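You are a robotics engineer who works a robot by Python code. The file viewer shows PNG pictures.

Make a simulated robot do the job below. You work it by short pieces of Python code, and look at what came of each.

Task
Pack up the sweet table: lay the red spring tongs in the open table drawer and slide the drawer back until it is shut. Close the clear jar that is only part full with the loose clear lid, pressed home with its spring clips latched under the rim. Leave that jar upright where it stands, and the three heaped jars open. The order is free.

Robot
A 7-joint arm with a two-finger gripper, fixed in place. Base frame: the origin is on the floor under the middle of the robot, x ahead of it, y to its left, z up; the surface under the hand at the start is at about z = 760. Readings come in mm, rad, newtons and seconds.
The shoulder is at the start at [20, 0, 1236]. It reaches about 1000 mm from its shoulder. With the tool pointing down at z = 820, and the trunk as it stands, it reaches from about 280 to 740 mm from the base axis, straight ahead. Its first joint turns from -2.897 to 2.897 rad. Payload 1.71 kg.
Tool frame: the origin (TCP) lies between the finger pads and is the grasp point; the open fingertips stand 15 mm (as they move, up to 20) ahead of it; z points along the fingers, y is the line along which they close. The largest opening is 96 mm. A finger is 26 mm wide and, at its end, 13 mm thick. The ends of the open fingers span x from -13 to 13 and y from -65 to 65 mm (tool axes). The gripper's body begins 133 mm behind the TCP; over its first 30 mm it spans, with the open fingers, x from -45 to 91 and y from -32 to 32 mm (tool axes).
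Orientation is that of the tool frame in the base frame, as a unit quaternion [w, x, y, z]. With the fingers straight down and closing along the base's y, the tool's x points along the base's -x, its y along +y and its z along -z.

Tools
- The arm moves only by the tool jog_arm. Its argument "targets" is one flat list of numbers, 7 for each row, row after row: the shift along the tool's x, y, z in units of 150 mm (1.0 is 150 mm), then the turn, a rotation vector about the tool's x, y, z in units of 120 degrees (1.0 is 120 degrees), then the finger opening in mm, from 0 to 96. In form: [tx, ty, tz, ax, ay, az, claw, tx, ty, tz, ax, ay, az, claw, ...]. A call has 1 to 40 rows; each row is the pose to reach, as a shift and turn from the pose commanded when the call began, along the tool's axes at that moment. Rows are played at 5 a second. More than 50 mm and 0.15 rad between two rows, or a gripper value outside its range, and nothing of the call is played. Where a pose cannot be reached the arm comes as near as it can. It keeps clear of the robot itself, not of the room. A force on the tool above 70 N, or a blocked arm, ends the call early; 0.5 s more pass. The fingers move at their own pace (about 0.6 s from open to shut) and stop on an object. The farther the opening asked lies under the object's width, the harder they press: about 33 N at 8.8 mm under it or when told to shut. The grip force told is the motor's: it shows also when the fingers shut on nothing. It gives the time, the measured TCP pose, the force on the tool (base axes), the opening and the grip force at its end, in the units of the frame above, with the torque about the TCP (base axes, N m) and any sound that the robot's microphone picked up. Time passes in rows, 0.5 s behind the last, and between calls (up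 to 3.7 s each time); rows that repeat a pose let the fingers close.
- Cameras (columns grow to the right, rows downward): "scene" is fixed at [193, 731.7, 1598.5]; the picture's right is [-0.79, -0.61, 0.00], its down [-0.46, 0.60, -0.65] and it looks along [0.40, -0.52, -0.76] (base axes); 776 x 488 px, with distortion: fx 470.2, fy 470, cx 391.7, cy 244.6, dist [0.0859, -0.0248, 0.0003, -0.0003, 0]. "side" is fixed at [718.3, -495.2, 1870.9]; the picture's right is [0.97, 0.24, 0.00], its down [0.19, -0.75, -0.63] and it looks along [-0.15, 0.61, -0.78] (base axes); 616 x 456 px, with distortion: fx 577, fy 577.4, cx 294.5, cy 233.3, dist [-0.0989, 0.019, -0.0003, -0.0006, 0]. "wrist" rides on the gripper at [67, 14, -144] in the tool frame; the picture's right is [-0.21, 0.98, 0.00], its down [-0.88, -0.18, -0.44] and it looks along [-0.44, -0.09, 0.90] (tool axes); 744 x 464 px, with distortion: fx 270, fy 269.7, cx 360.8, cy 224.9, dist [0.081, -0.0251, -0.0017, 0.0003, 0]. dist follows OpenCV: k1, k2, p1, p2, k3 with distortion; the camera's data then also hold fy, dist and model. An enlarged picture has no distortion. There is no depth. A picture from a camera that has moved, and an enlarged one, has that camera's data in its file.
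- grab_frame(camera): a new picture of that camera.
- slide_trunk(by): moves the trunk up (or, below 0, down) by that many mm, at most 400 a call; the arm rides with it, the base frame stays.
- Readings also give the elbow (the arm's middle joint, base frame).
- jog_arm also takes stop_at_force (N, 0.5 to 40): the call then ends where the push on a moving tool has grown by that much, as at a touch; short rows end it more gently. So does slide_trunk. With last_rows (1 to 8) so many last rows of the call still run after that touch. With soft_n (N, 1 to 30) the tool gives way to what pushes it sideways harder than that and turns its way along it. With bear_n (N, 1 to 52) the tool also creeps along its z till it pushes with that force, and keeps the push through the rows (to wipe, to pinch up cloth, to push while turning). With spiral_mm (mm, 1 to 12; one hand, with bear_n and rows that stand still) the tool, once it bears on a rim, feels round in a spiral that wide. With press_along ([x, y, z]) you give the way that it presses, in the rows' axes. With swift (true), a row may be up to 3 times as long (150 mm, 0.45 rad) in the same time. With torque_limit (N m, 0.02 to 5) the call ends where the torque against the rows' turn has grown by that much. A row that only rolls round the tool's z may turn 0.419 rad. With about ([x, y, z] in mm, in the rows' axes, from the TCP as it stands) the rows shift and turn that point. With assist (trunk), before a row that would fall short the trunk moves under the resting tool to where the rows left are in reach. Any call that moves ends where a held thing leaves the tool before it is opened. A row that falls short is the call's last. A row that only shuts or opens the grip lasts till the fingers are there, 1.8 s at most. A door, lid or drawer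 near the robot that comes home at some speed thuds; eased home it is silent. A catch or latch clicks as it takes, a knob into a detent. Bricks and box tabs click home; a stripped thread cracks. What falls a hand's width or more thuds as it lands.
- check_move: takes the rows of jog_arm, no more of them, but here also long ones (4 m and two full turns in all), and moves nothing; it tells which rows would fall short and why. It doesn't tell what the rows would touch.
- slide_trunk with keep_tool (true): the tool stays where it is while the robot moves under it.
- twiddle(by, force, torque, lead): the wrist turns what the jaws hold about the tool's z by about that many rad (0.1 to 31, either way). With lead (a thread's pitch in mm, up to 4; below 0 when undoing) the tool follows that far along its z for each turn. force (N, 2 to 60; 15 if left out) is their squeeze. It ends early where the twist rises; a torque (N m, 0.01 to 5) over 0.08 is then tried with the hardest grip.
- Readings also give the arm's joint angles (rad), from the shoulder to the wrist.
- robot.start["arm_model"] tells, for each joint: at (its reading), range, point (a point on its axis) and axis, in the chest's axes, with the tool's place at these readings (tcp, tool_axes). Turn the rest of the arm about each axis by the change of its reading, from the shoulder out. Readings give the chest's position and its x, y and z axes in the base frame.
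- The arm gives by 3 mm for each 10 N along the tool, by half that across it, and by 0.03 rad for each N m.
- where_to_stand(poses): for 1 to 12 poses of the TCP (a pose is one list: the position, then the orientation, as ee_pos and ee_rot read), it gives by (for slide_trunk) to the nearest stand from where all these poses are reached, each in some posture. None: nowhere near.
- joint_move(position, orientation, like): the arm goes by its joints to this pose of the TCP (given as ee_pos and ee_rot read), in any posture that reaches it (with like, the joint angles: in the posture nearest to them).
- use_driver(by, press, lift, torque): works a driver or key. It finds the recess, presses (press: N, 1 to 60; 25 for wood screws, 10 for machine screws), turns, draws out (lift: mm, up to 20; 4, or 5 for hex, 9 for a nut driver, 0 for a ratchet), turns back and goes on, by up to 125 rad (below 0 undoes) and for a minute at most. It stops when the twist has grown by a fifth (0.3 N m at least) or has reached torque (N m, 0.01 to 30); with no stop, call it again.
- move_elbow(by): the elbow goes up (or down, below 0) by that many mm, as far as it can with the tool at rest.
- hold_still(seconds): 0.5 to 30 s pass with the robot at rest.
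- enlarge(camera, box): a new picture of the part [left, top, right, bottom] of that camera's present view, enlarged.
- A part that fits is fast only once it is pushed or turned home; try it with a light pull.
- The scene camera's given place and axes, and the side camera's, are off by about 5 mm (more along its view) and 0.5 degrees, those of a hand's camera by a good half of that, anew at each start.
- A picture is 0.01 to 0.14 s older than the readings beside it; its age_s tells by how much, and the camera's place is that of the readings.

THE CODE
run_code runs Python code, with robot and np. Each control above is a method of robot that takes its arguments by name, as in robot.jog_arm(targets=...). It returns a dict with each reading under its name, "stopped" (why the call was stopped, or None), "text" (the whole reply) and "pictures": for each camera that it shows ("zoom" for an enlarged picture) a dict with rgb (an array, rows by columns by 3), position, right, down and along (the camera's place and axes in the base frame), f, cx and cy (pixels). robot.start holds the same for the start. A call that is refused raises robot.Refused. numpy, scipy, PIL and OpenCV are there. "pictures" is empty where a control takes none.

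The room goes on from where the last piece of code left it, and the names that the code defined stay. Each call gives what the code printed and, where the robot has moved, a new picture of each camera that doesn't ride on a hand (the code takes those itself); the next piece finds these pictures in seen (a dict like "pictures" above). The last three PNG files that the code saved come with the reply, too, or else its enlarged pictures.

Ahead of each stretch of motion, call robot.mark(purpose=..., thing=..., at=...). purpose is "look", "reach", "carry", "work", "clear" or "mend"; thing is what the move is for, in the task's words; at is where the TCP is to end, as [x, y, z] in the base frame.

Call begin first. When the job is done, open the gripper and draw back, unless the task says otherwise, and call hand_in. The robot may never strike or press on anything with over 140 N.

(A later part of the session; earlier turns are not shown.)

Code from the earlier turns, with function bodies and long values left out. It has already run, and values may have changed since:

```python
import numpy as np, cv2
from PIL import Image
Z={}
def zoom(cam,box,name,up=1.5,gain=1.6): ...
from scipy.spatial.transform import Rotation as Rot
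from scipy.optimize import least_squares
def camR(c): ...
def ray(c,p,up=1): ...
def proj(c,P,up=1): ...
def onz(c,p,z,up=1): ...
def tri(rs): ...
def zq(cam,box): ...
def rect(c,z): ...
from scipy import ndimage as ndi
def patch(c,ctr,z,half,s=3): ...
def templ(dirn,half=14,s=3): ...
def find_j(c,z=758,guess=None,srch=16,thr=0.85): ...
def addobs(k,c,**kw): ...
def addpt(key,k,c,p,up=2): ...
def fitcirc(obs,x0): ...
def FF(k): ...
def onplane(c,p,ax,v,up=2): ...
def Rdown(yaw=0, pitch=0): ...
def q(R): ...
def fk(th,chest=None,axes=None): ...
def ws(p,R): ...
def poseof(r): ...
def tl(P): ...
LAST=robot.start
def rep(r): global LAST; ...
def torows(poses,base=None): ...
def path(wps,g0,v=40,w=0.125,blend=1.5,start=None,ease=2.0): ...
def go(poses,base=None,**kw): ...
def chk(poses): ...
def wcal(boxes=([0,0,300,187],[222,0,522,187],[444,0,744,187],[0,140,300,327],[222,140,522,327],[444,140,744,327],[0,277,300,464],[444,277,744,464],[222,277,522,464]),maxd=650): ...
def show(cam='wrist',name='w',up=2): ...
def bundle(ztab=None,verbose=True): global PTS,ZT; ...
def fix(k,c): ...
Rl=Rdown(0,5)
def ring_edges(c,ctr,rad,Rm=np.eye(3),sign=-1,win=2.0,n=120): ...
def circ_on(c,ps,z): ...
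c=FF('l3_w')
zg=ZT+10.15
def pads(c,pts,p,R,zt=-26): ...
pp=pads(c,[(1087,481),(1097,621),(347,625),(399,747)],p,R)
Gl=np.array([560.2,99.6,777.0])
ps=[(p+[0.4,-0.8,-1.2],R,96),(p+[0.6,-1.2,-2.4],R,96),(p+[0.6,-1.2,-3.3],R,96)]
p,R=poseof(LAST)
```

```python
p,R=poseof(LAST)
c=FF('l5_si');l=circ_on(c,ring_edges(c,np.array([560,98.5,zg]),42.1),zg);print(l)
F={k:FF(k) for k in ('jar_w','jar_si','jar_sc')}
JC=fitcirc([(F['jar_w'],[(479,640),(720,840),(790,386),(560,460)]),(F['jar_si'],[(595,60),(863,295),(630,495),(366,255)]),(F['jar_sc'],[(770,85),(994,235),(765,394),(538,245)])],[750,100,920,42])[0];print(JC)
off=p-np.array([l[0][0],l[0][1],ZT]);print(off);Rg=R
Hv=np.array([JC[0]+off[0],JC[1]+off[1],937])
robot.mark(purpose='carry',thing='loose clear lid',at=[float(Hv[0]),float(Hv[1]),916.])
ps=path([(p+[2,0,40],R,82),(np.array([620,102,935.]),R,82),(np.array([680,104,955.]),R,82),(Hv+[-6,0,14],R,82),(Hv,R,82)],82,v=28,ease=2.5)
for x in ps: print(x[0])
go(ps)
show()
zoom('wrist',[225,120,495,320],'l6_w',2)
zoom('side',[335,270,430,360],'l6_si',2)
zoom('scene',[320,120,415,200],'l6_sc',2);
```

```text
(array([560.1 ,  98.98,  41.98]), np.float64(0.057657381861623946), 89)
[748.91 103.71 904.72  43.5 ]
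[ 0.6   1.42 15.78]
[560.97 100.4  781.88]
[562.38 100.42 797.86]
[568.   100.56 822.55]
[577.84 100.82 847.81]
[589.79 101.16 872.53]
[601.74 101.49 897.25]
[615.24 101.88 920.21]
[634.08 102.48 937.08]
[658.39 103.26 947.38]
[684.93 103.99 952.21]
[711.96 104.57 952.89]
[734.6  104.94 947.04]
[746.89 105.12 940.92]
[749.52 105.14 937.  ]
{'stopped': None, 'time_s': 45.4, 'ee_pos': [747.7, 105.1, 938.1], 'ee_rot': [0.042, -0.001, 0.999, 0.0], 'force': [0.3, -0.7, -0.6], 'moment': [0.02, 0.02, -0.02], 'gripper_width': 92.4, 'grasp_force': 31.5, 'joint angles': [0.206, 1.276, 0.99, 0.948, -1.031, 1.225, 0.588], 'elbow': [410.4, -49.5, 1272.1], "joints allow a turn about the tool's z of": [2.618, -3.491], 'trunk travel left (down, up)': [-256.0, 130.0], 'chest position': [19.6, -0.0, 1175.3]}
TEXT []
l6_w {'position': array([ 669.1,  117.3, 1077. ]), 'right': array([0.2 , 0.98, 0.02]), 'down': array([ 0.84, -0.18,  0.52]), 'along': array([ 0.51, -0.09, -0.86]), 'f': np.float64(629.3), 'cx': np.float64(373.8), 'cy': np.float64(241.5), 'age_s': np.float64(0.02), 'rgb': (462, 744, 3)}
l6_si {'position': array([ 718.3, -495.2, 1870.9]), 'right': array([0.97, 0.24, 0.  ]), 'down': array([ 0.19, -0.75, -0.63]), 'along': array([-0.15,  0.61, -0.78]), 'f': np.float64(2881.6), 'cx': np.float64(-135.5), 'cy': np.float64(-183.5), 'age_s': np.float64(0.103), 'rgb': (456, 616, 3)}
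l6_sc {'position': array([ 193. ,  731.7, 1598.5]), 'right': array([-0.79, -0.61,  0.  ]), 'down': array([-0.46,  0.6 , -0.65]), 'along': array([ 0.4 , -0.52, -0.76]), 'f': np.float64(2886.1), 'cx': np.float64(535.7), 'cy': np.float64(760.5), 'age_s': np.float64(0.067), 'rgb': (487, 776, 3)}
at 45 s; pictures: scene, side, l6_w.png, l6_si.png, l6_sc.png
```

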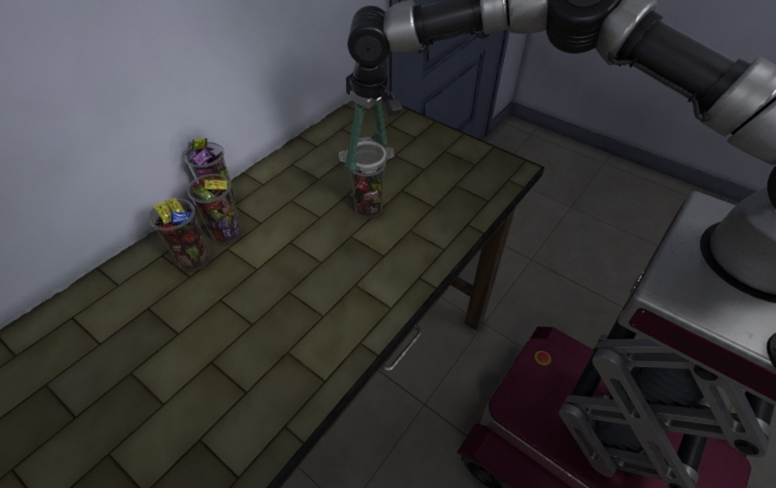

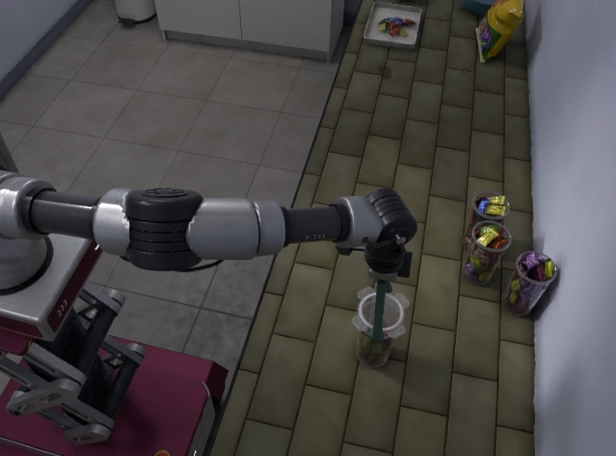

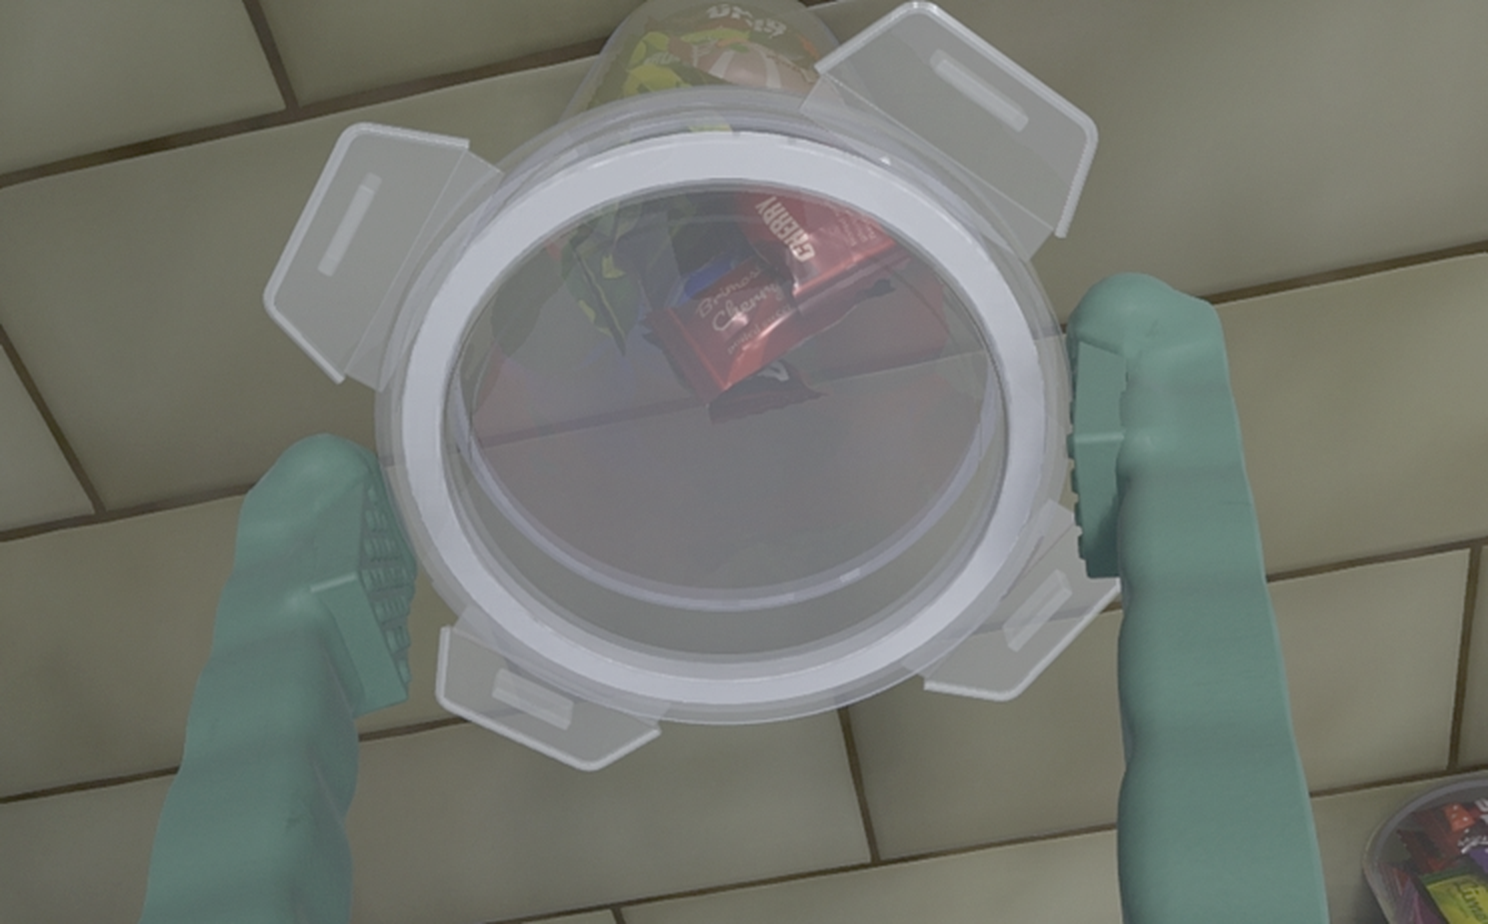

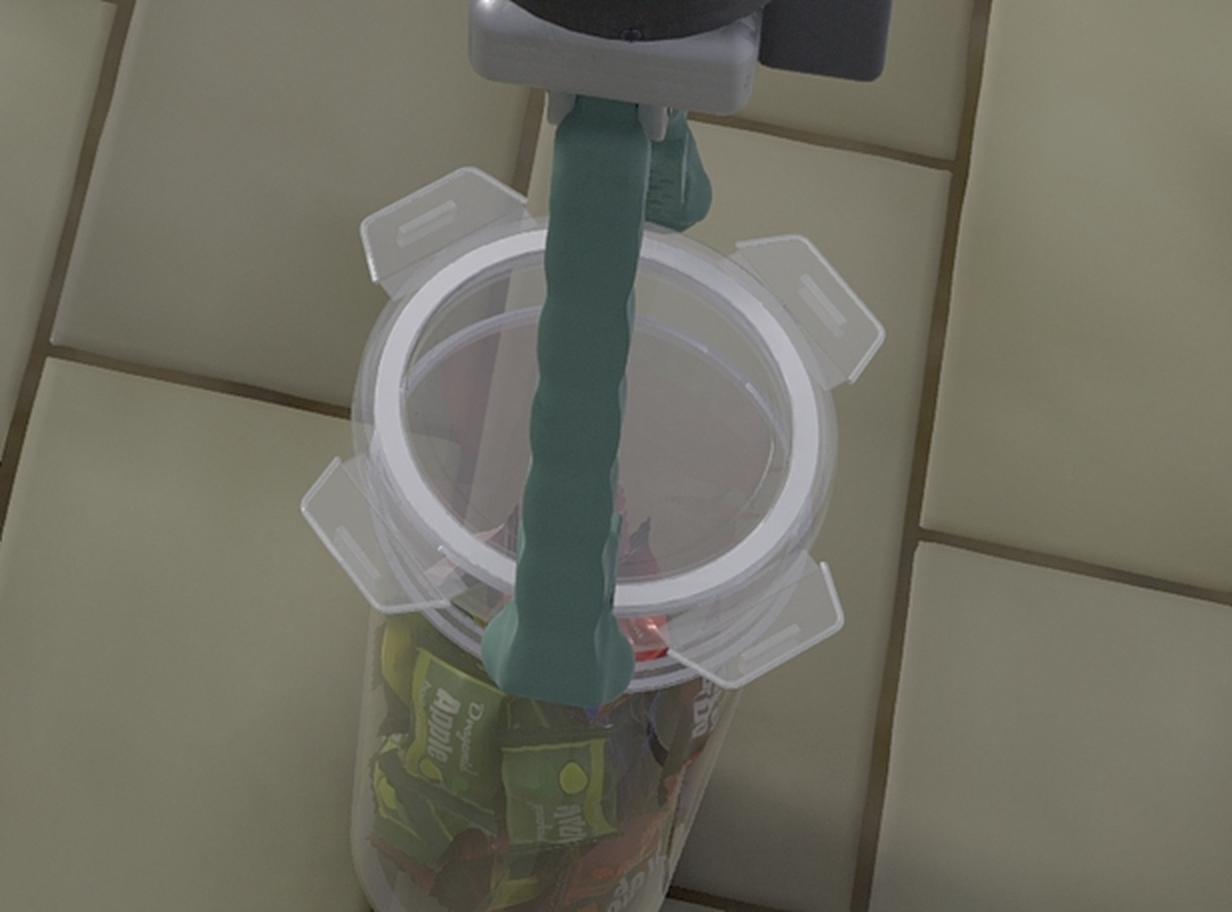

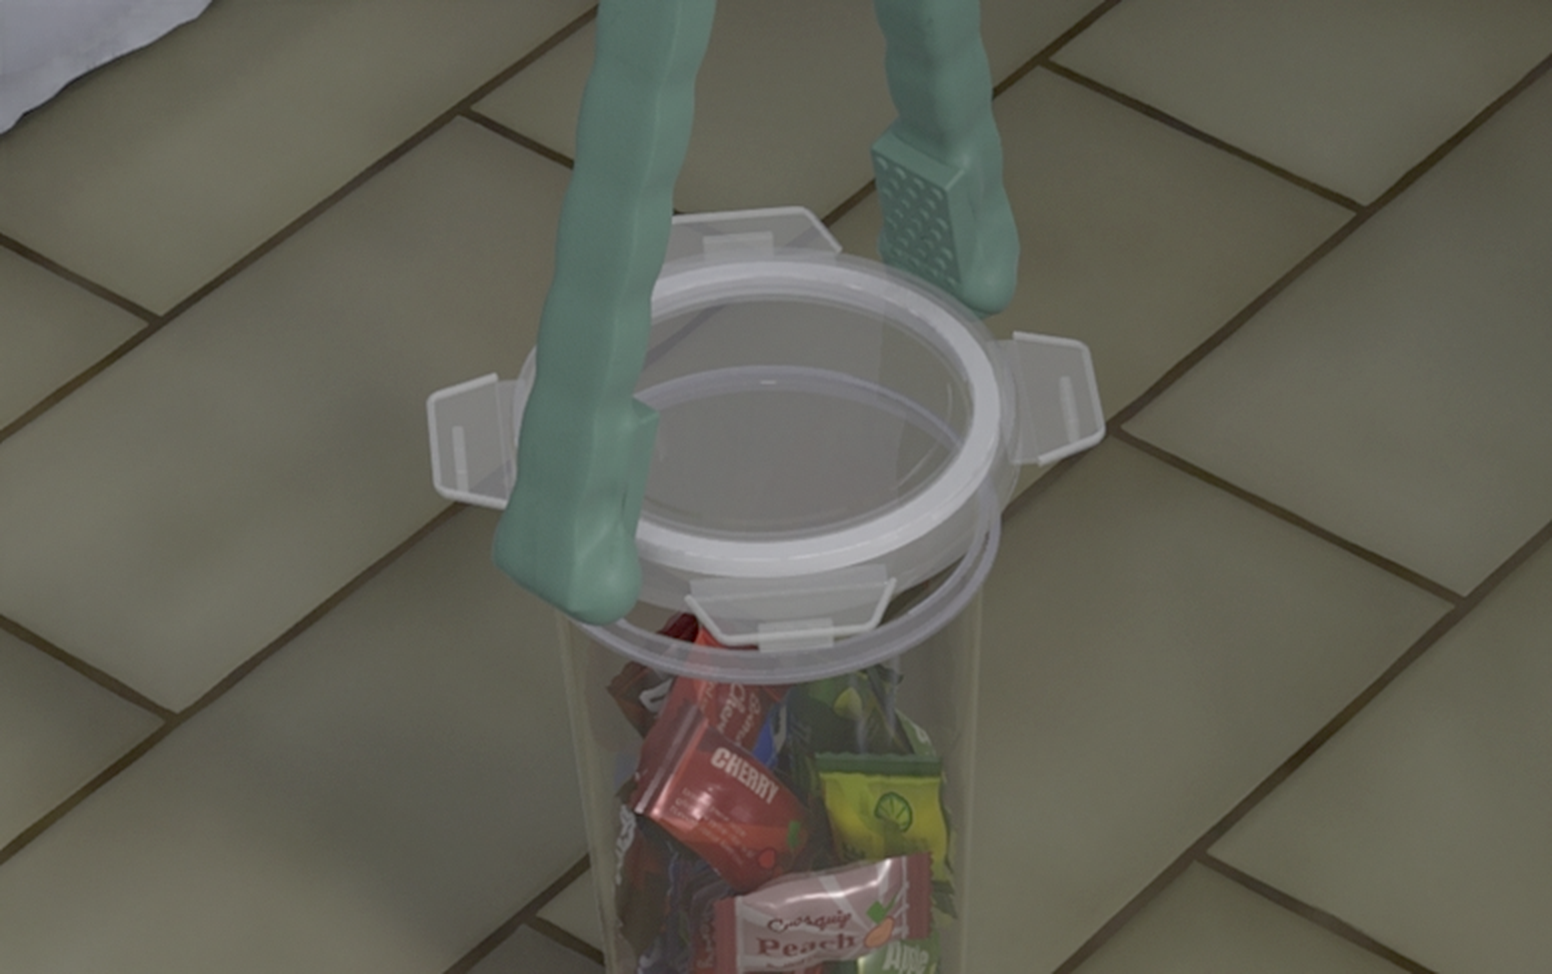

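```python
wcal();bundle()
def fit_lid(keys,guess,win=2.2,tilt=True):
    cs=[FF(k) for k in keys];x=np.r_[guess,0,0]
    for it in range(3):
        Rm=Rot.from_rotvec([x[3],x[4],0]).as_matrix();rays=[]
        for c in cs:
            for px in ring_edges(c,x[:3],42.1,Rm,win=win if it==0 else 1.0):
                o,d=ray(c,px);P=o+d*((x[:3]-o)@Rm[:,2])/(d@Rm[:,2]);u=(P-x[:3])/np.linalg.norm(P-x[:3])
                if u[:2]@d[:2]>-0.1: rays.append((o,d,42.1))
            for px in ring_edges(c,x[:3],37.45,Rm,sign=1,win=win if it==0 else 1.0):
                o,d=ray(c,px);P=o+d*((x[:3]-o)@Rm[:,2])/(d@Rm[:,2]);u=(P-x[:3])/np.linalg.norm(P-x[:3])
                if u[:2]@d[:2]<0.1: rays.append((o,d,37.45))
        O=np.array([r[0] for r in rays]);D=np.array([r[1] for r in rays]);RR=np.array([r[2] for r in rays])
        def res(x):
            n=Rot.from_rotvec([x[3],x[4],0]).apply([0,0,1]);P=O+D*(((x[:3]-O)@n)/(D@n))[:,None]
            return np.linalg.norm(P-x[:3],axis=1)-RR
        s=least_squares(res,x,loss='cauchy',f_scale=0.2);x=s.x
    print('lid',x[:3],'tilt deg',np.degrees(x[3:]),'med',np.median(np.abs(s.fun)).round(3),len(rays));return x
x_tab=fit_lid(['lid_w','lid_si','lid_sc'],[560,98.5,ZT+10.15])
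x_h=fit_lid(['l6_w','l6_si','l6_sc'],[747.1,103.7,932.5])
# jar silhouette fit
prof=[(43.0,902.7),(43.0,904.7),(41.1,908.4)]
def sil(x,o,d): return min(np.linalg.norm((o+d*(z+x[2]-o[2])/d[2])[:2]-x[:2])-(r+x[3]) for r,z in prof)
rays=[]
for k in ('jar_w','jar_si','jar_sc'):
    c=FF(k);rays+=[ray(c,px) for px in ring_edges(c,np.array([JC[0],JC[1],904.7]),43.8,win=2.2)]
s=least_squares(lambda x:[sil(x,*r) for r in rays],[JC[0],JC[1],0,0],loss='cauchy',f_scale=0.2);print('jar',s.x,np.median(np.abs(s.fun)),len(rays));JX=s.x
def overlay(k,circles,name):
    c=FF(k);im=np.array(Image.open(k+'.png'));up=im.shape[1]/c['rgb'].shape[1]
    for (cx,cy,cz,r) in circles:
        a=np.linspace(0,2*np.pi,90);P=np.c_[cx+r*np.cos(a),cy+r*np.sin(a),np.full(90,cz)]
        for px in proj(c,P,up): cv2.circle(im,(int(round(px[0])),int(round(px[1]))),1,(255,0,0),-1)
    Image.fromarray(im).save(name+'.png')
overlay('l6_w',[(JX[0],JX[1],z+JX[2],r+JX[3]) for r,z in prof[1:]],'o1')
overlay('jar_si',[(JX[0],JX[1],z+JX[2],r+JX[3]) for r,z in prof[1:]],'o2')
```

```text
added 16
scene [-3.16 -2.82 16.51] [-0.07  0.05 -0.22] rms 0.18 76
side [ 6.95  0.69 -6.91] [ 0.19 -0.04 -0.16] rms 0.14 56
wrist [ 3.03 -3.   -0.84] [ 0.13 -0.07  0.01] rms 0.13 135
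  pose [ 508.5   54.1 1243. ] [ 0.87  0.03 -0.17] [ 0.07 -0.03  0.01]
  pose [ 507.6   54.8 1043.6] [-0.02  0.22 -0.11] [-0.06  0.02 -0.03]
  pose [549.1 450.5 896.4] [-0.21 -0.17  0.34] [-0.03 -0.01  0.01]
  pose [481.9 109.7 939.6] [-0.75 -0.05 -0.12] [ 0.04 -0.   -0.03]
  pose [ 669.1  117.3 1077. ] [ 0.37 -0.23  0.04] [0.02 0.01 0.05]
ZT 760.4478439863939 sd [0.72 0.81 0.85 1.11] fing [  1.01  -0.64 -25.64] lid [559.98  98.48 768.05]
lid [559.9   98.43 770.48] tilt deg [0.05 0.02] med 0.05 453
lid [747.04 104.26 932.01] tilt deg [-0.13 -0.2 ] med 0.101 327
jar [748.86 103.56   0.31  -0.33] 0.25230219125437614 298
at 45 s; pictures: o1.png, o2.png
```

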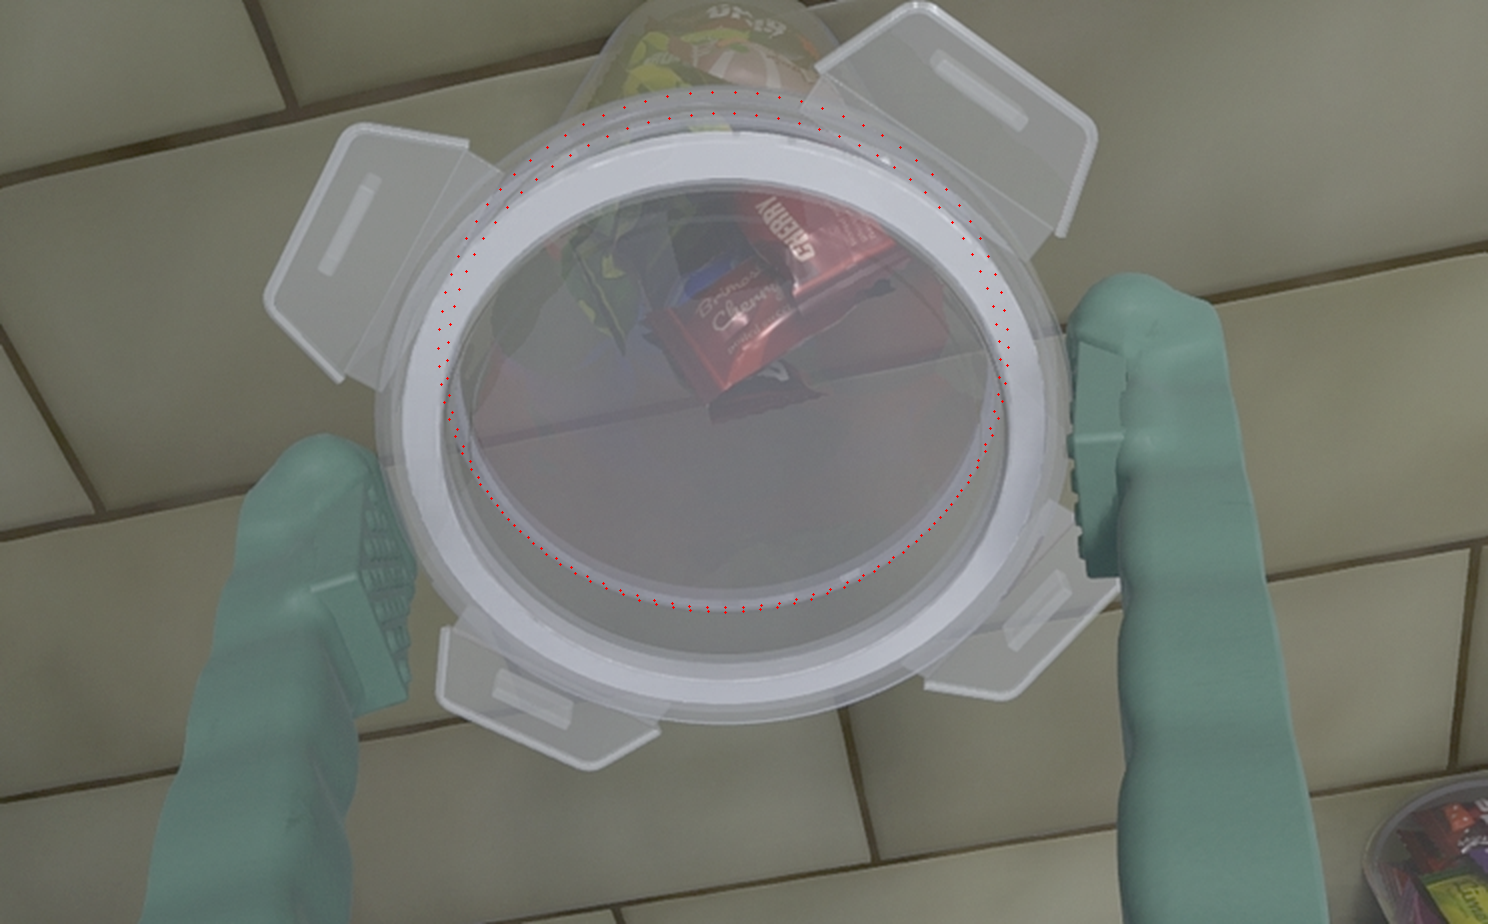

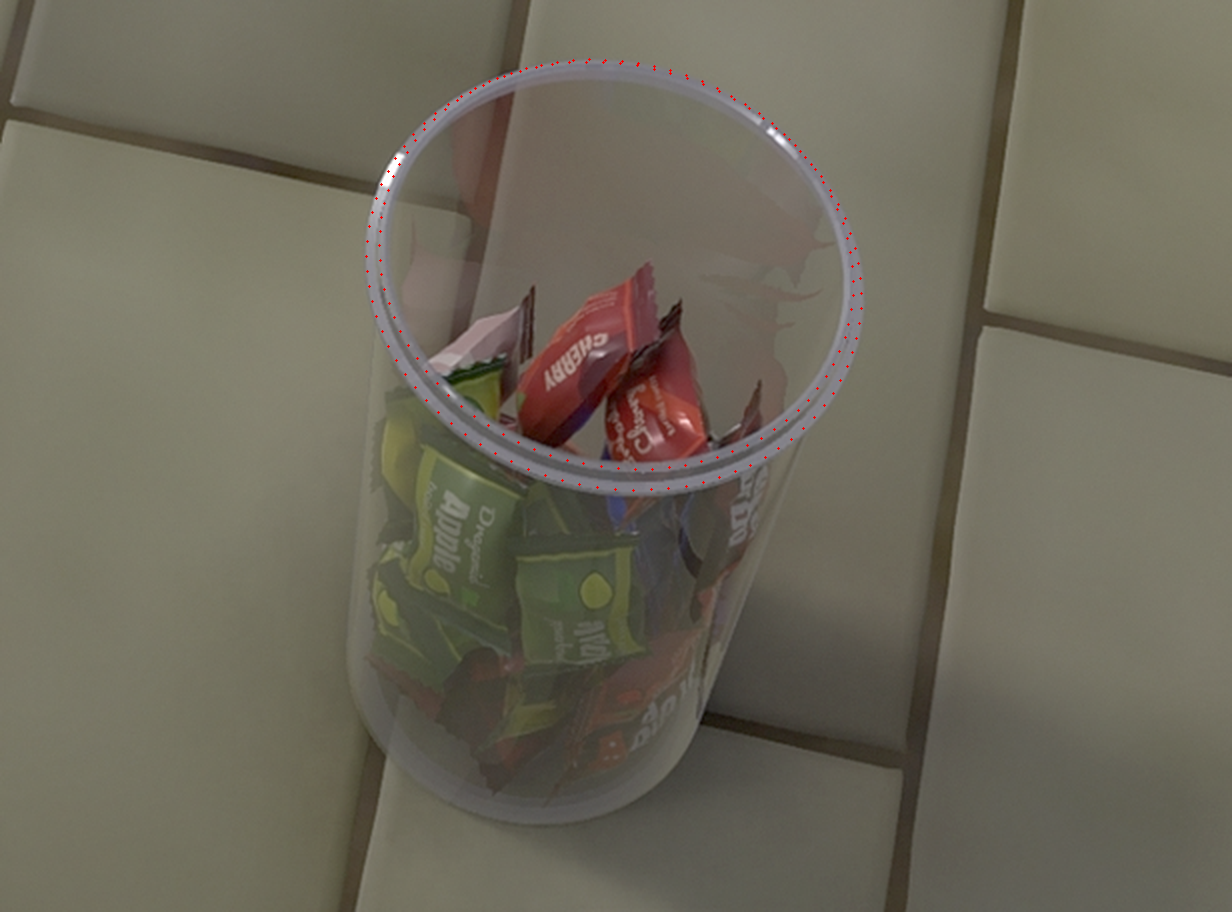

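```python
p,R=poseof(LAST);d=np.r_[JX[:2]-x_h[:2],0]
R2=Rot.from_rotvec([-x_h[3],-x_h[4],0])*R
go([(p+d*0.7+[0,0,-3.5],R2,82),(p+d+[0,0,-8],R2,82),(p+d+[0,0,-11.5],R2,82)])
def snap(n):
    Z[n+'_w']=zq('wrist',[215,110,505,320]);Z[n+'_si']=zq('side',[338,282,424,352]);Z[n+'_sc']=zq('scene',[325,135,410,192])
    for k in ('_w','_si','_sc'):
        im=np.clip(255*(Z[n+k]['rgb']/255.)**(1/1.4),0,255).astype(np.uint8);h,w=im.shape[:2]
        Image.fromarray(im).resize((w*2,h*2),Image.LANCZOS).save(n+k+'.png')
    return [n+'_w',n+'_si',n+'_sc']
p2,_=poseof(LAST)
ks=snap('l7');x_h2=fit_lid(ks,x_h[:3]+p2-p);fit_lid(ks[1:],x_h2[:3]);print(JX[:2]-x_h2[:2])
```

```text
{'stopped': None, 'time_s': 47.3, 'ee_pos': [751.4, 104.0, 927.7], 'ee_rot': [0.041, -0.001, 0.999, 0.001], 'force': [0.4, 0.9, -0.5], 'moment': [0.0, 0.01, 0.02], 'gripper_width': 92.4, 'grasp_force': 31.5, 'joint angles': [0.194, 1.297, 0.981, 0.922, -1.031, 1.22, 0.576], 'elbow': [411.2, -42.2, 1265.5], "joints allow a turn about the tool's z of": [2.618, -3.491], 'trunk travel left (down, up)': [-256.0, 130.0], 'chest position': [19.6, -0.0, 1175.3]}
TEXT []
lid [750.84 104.22 921.74] tilt deg [-0.06  0.24] med 0.147 265
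lid [750.89 104.18 921.73] tilt deg [-0.01  0.16] med 0.105 191
[-1.98 -0.66]
at 47 s; pictures: scene, side, l7_w.png, l7_si.png, l7_sc.png
```

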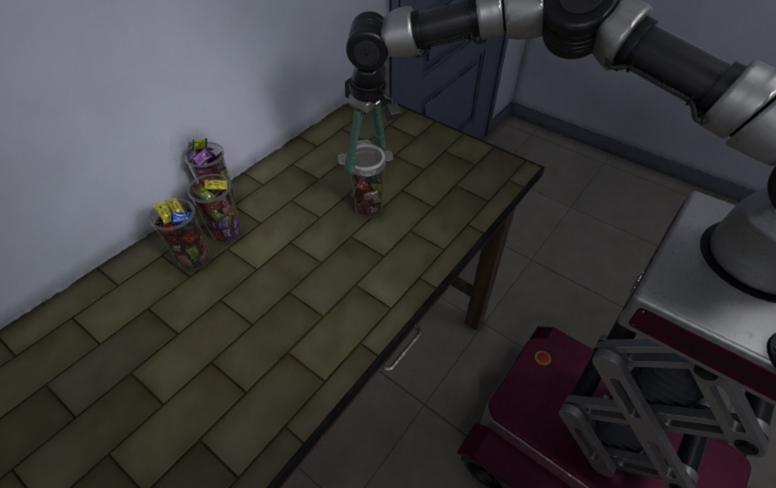

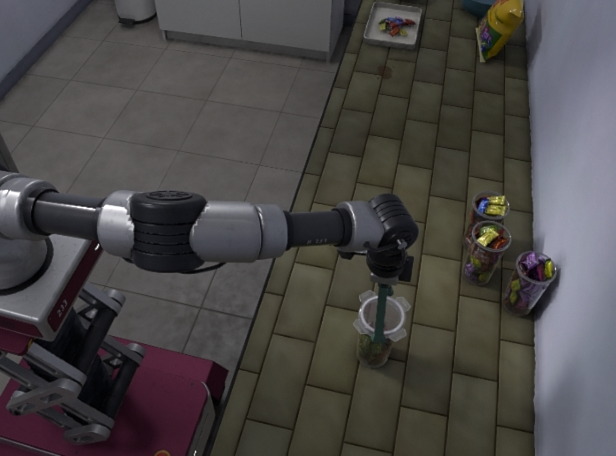

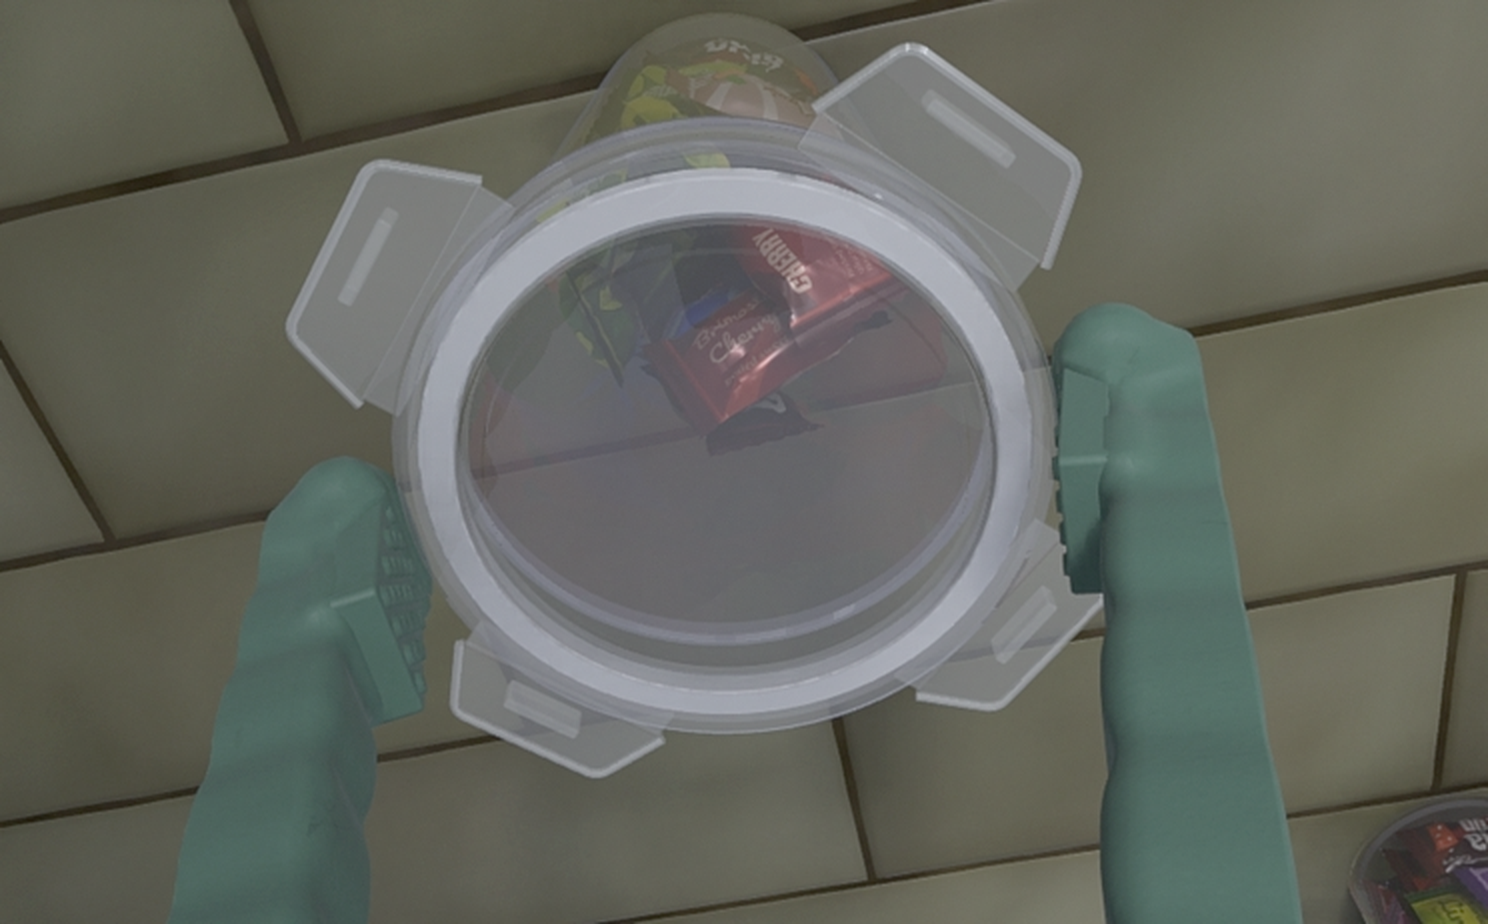

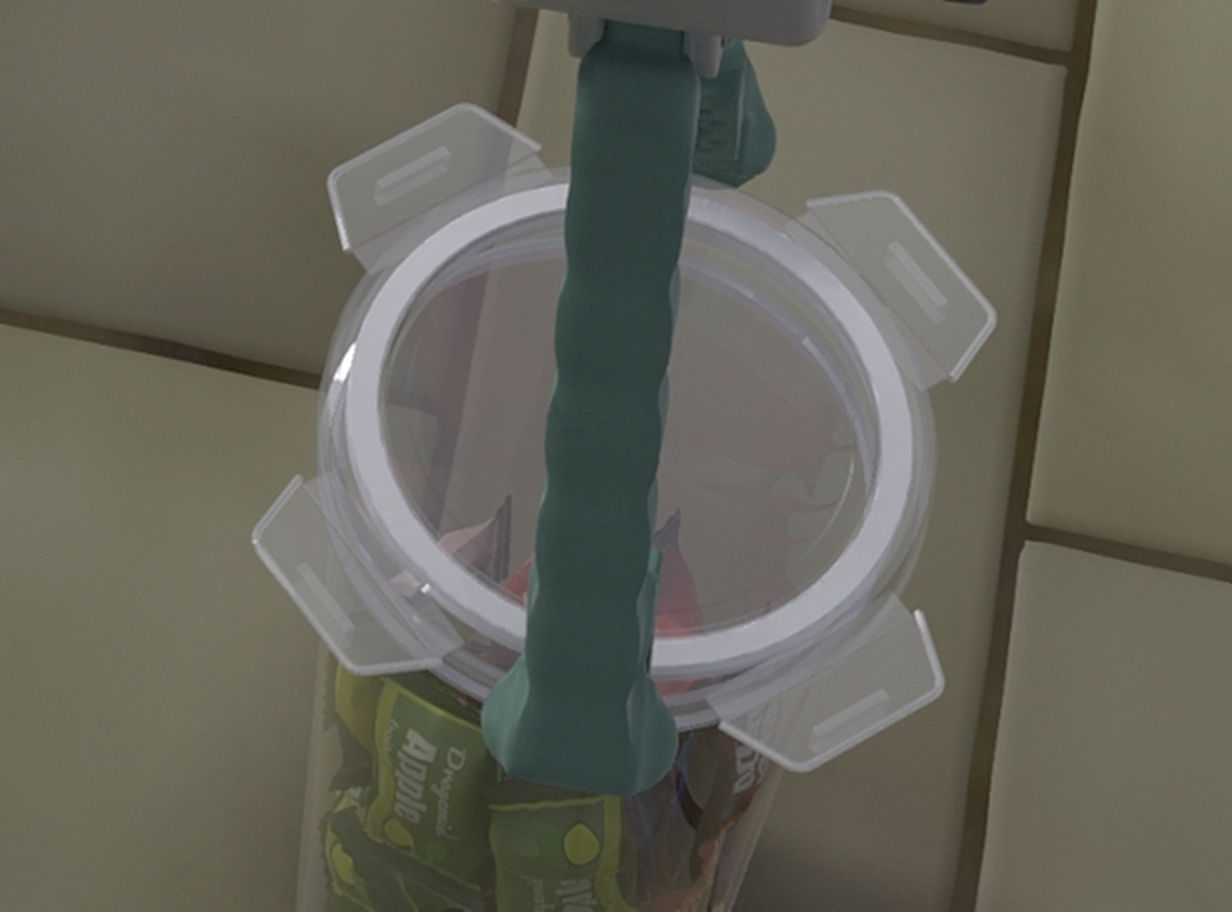

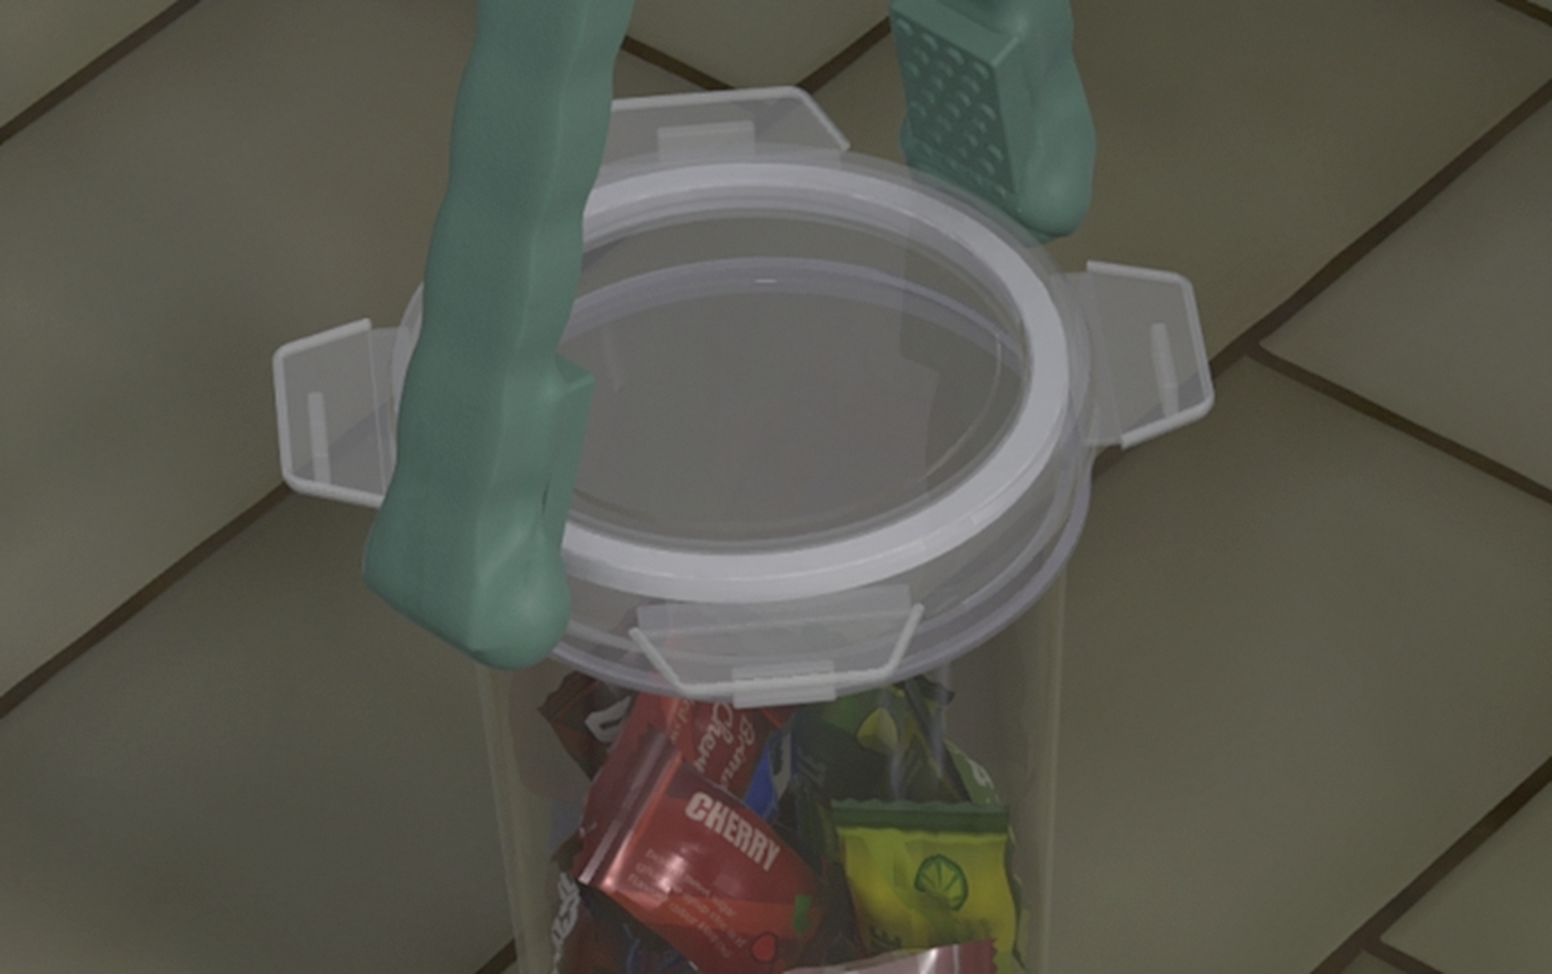

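```python
p,R=poseof(LAST);d=np.r_[JX[:2]-x_h2[:2],0]
go([(p+d*0.7+[0,0,-1.5],R,82),(p+d+[0,0,-3],R,82),(p+d+[0,0,-4.5],R,82)],stop_at_force=3)
p2,_=poseof(LAST)
ks=snap('l8');x_h3=fit_lid(ks,x_h2[:3]+p2-p);fit_lid(ks[1:],x_h3[:3]);print(JX[:2]-x_h3[:2])
```

```text
{'stopped': None, 'time_s': 48.3, 'ee_pos': [747.6, 103.2, 921.9], 'ee_rot': [0.042, -0.001, 0.999, 0.001], 'force': [-0.8, 0.1, -0.3], 'moment': [0.04, 0.0, 0.04], 'gripper_width': 92.4, 'grasp_force': 31.7, 'joint angles': [0.204, 1.295, 0.974, 0.948, -1.035, 1.203, 0.588], 'elbow': [411.8, -47.7, 1264.0], "joints allow a turn about the tool's z of": [2.618, -3.491], 'trunk travel left (down, up)': [-256.0, 130.0], 'chest position': [19.5, -0.1, 1175.3]}
TEXT []
lid [747.35 103.18 916.35] tilt deg [0.04 0.13] med 0.192 302
lid [747.38 102.97 916.21] tilt deg [-0.03  0.2 ] med 0.092 193
[1.51 0.39]
at 48 s; pictures: scene, side, l8_w.png, l8_si.png, l8_sc.png
```

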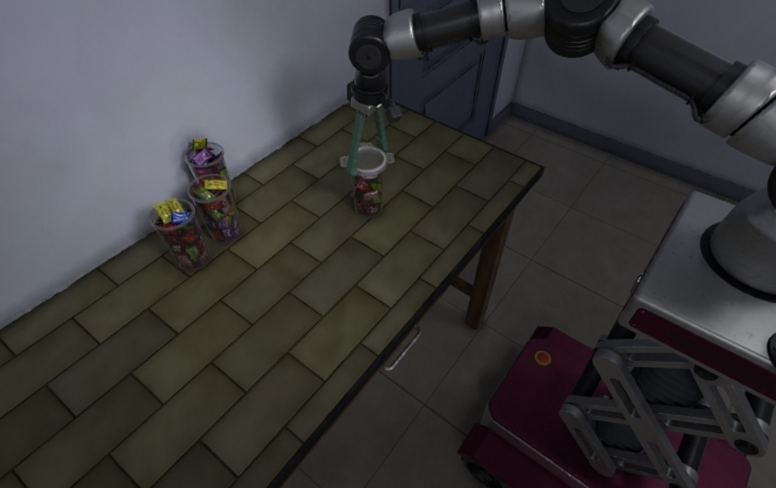

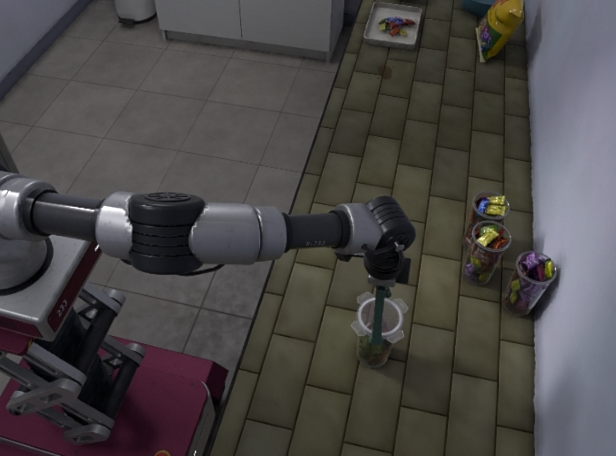

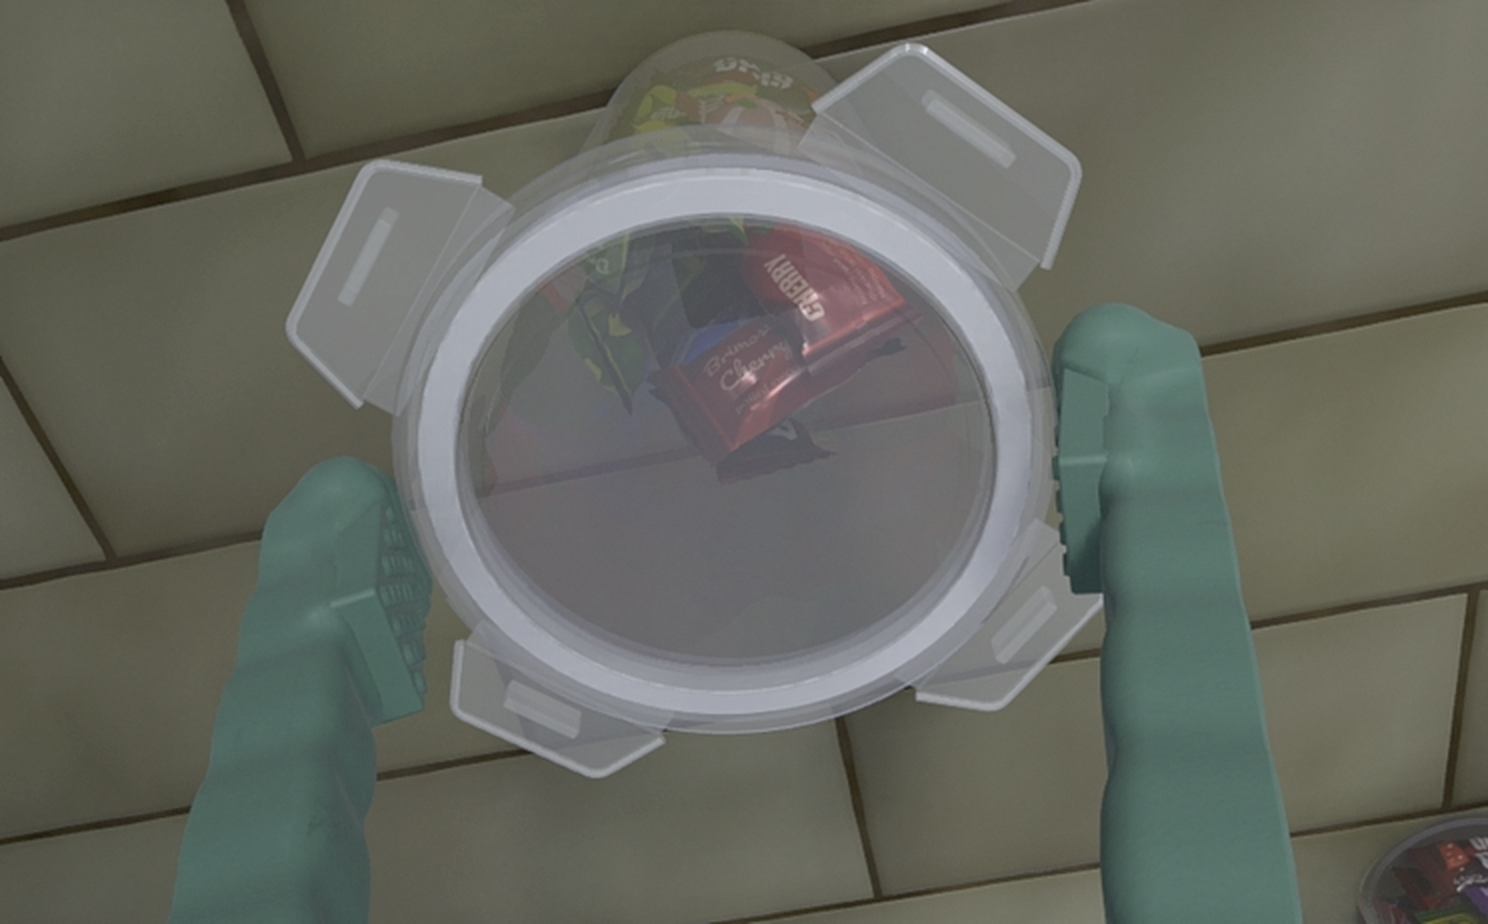

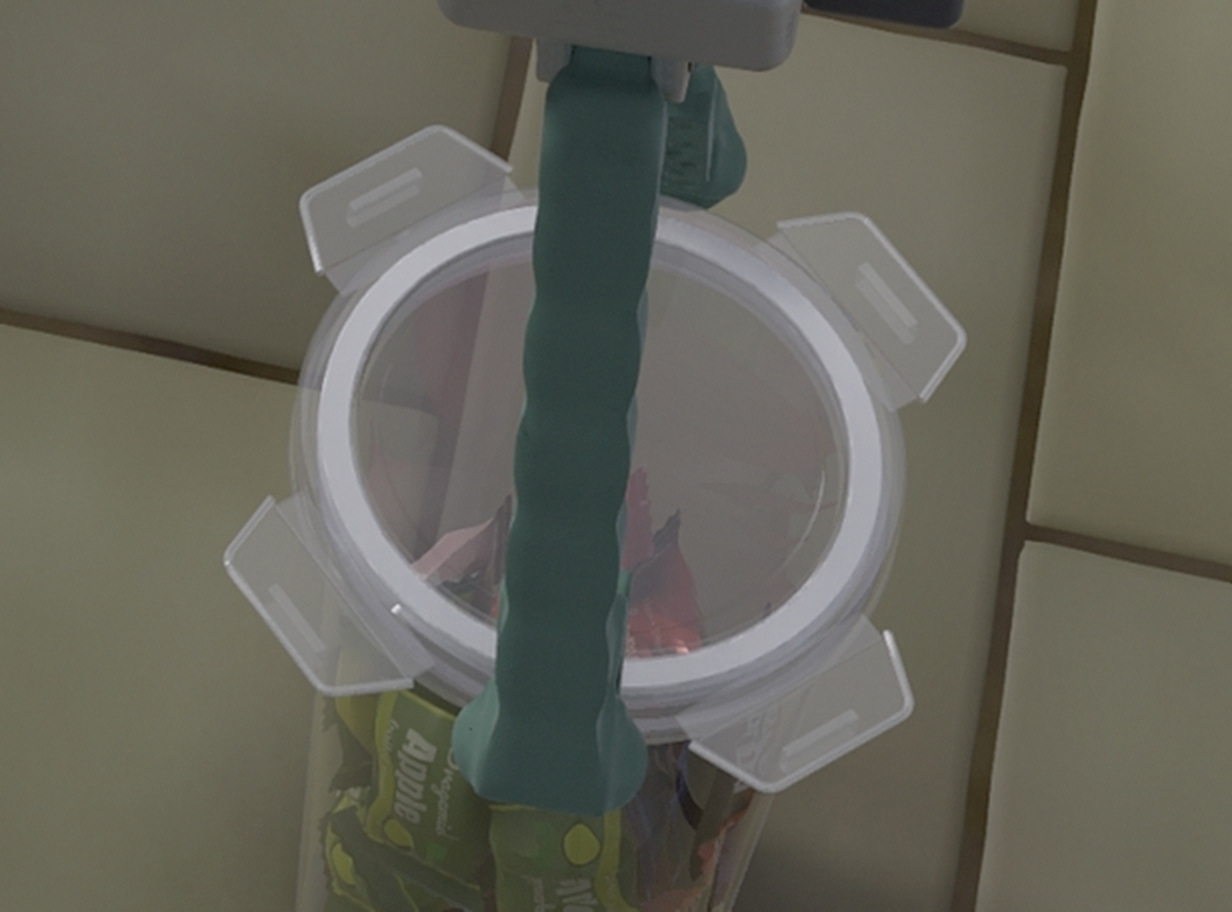

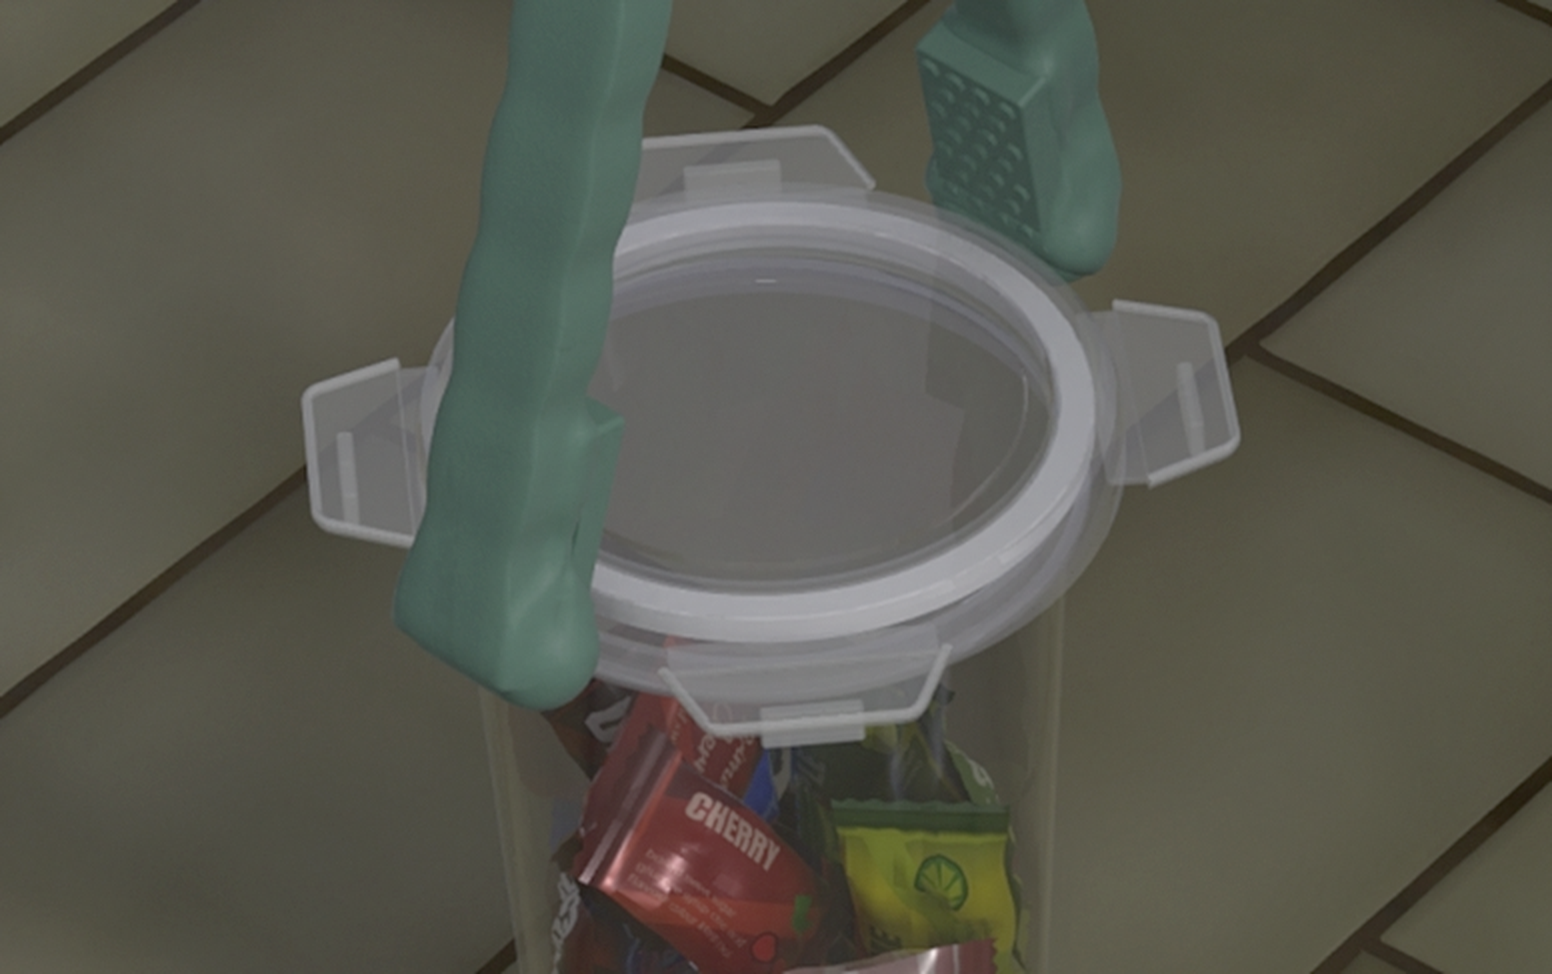

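```python
p,R=poseof(LAST);d=np.array([0.7,0.3,0])
go([(p+d+[0,0,-z],R,82) for z in (1,2.5,4,5.5,7,8.5,10)],stop_at_force=8)
p2,_=poseof(LAST)
ks=snap('l9');x_h4=fit_lid(ks,x_h3[:3]+p2-p);fit_lid(ks[1:],x_h4[:3]);print(JX[:2]-x_h4[:2])
```

```text
{'stopped': "stopped in row 7: the force on the tool changed by as much as was asked; the commanded pose now lies on the row's line, as far along as the tool got", 'time_s': 50.4, 'ee_pos': [748.4, 105.3, 918.9], 'ee_rot': [0.043, -0.001, 0.999, 0.001], 'force': [-0.4, -0.5, 2.2], 'moment': [0.03, -0.03, 0.01], 'gripper_width': 92.4, 'grasp_force': 32.0, 'joint angles': [0.199, 1.3, 0.967, 0.942, -1.033, 1.194, 0.586], 'elbow': [412.5, -45.4, 1260.0], "joints allow a turn about the tool's z of": [2.618, -3.491], 'trunk travel left (down, up)': [-256.0, 130.0], 'chest position': [19.2, -0.1, 1175.3], 'heard': 'snap', 'stopped in row 7': "the force on the tool changed by as much as was asked; the commanded pose now lies on the row's line, as far along as the tool got"}
TEXT []
lid [748.01 104.   912.06] tilt deg [-0.2   0.22] med 0.145 327
lid [748.11 103.89 912.1 ] tilt deg [-0.   -0.03] med 0.105 194
[ 0.85 -0.43]
at 50 s; pictures: scene, side, l9_w.png, l9_si.png, l9_sc.png
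```

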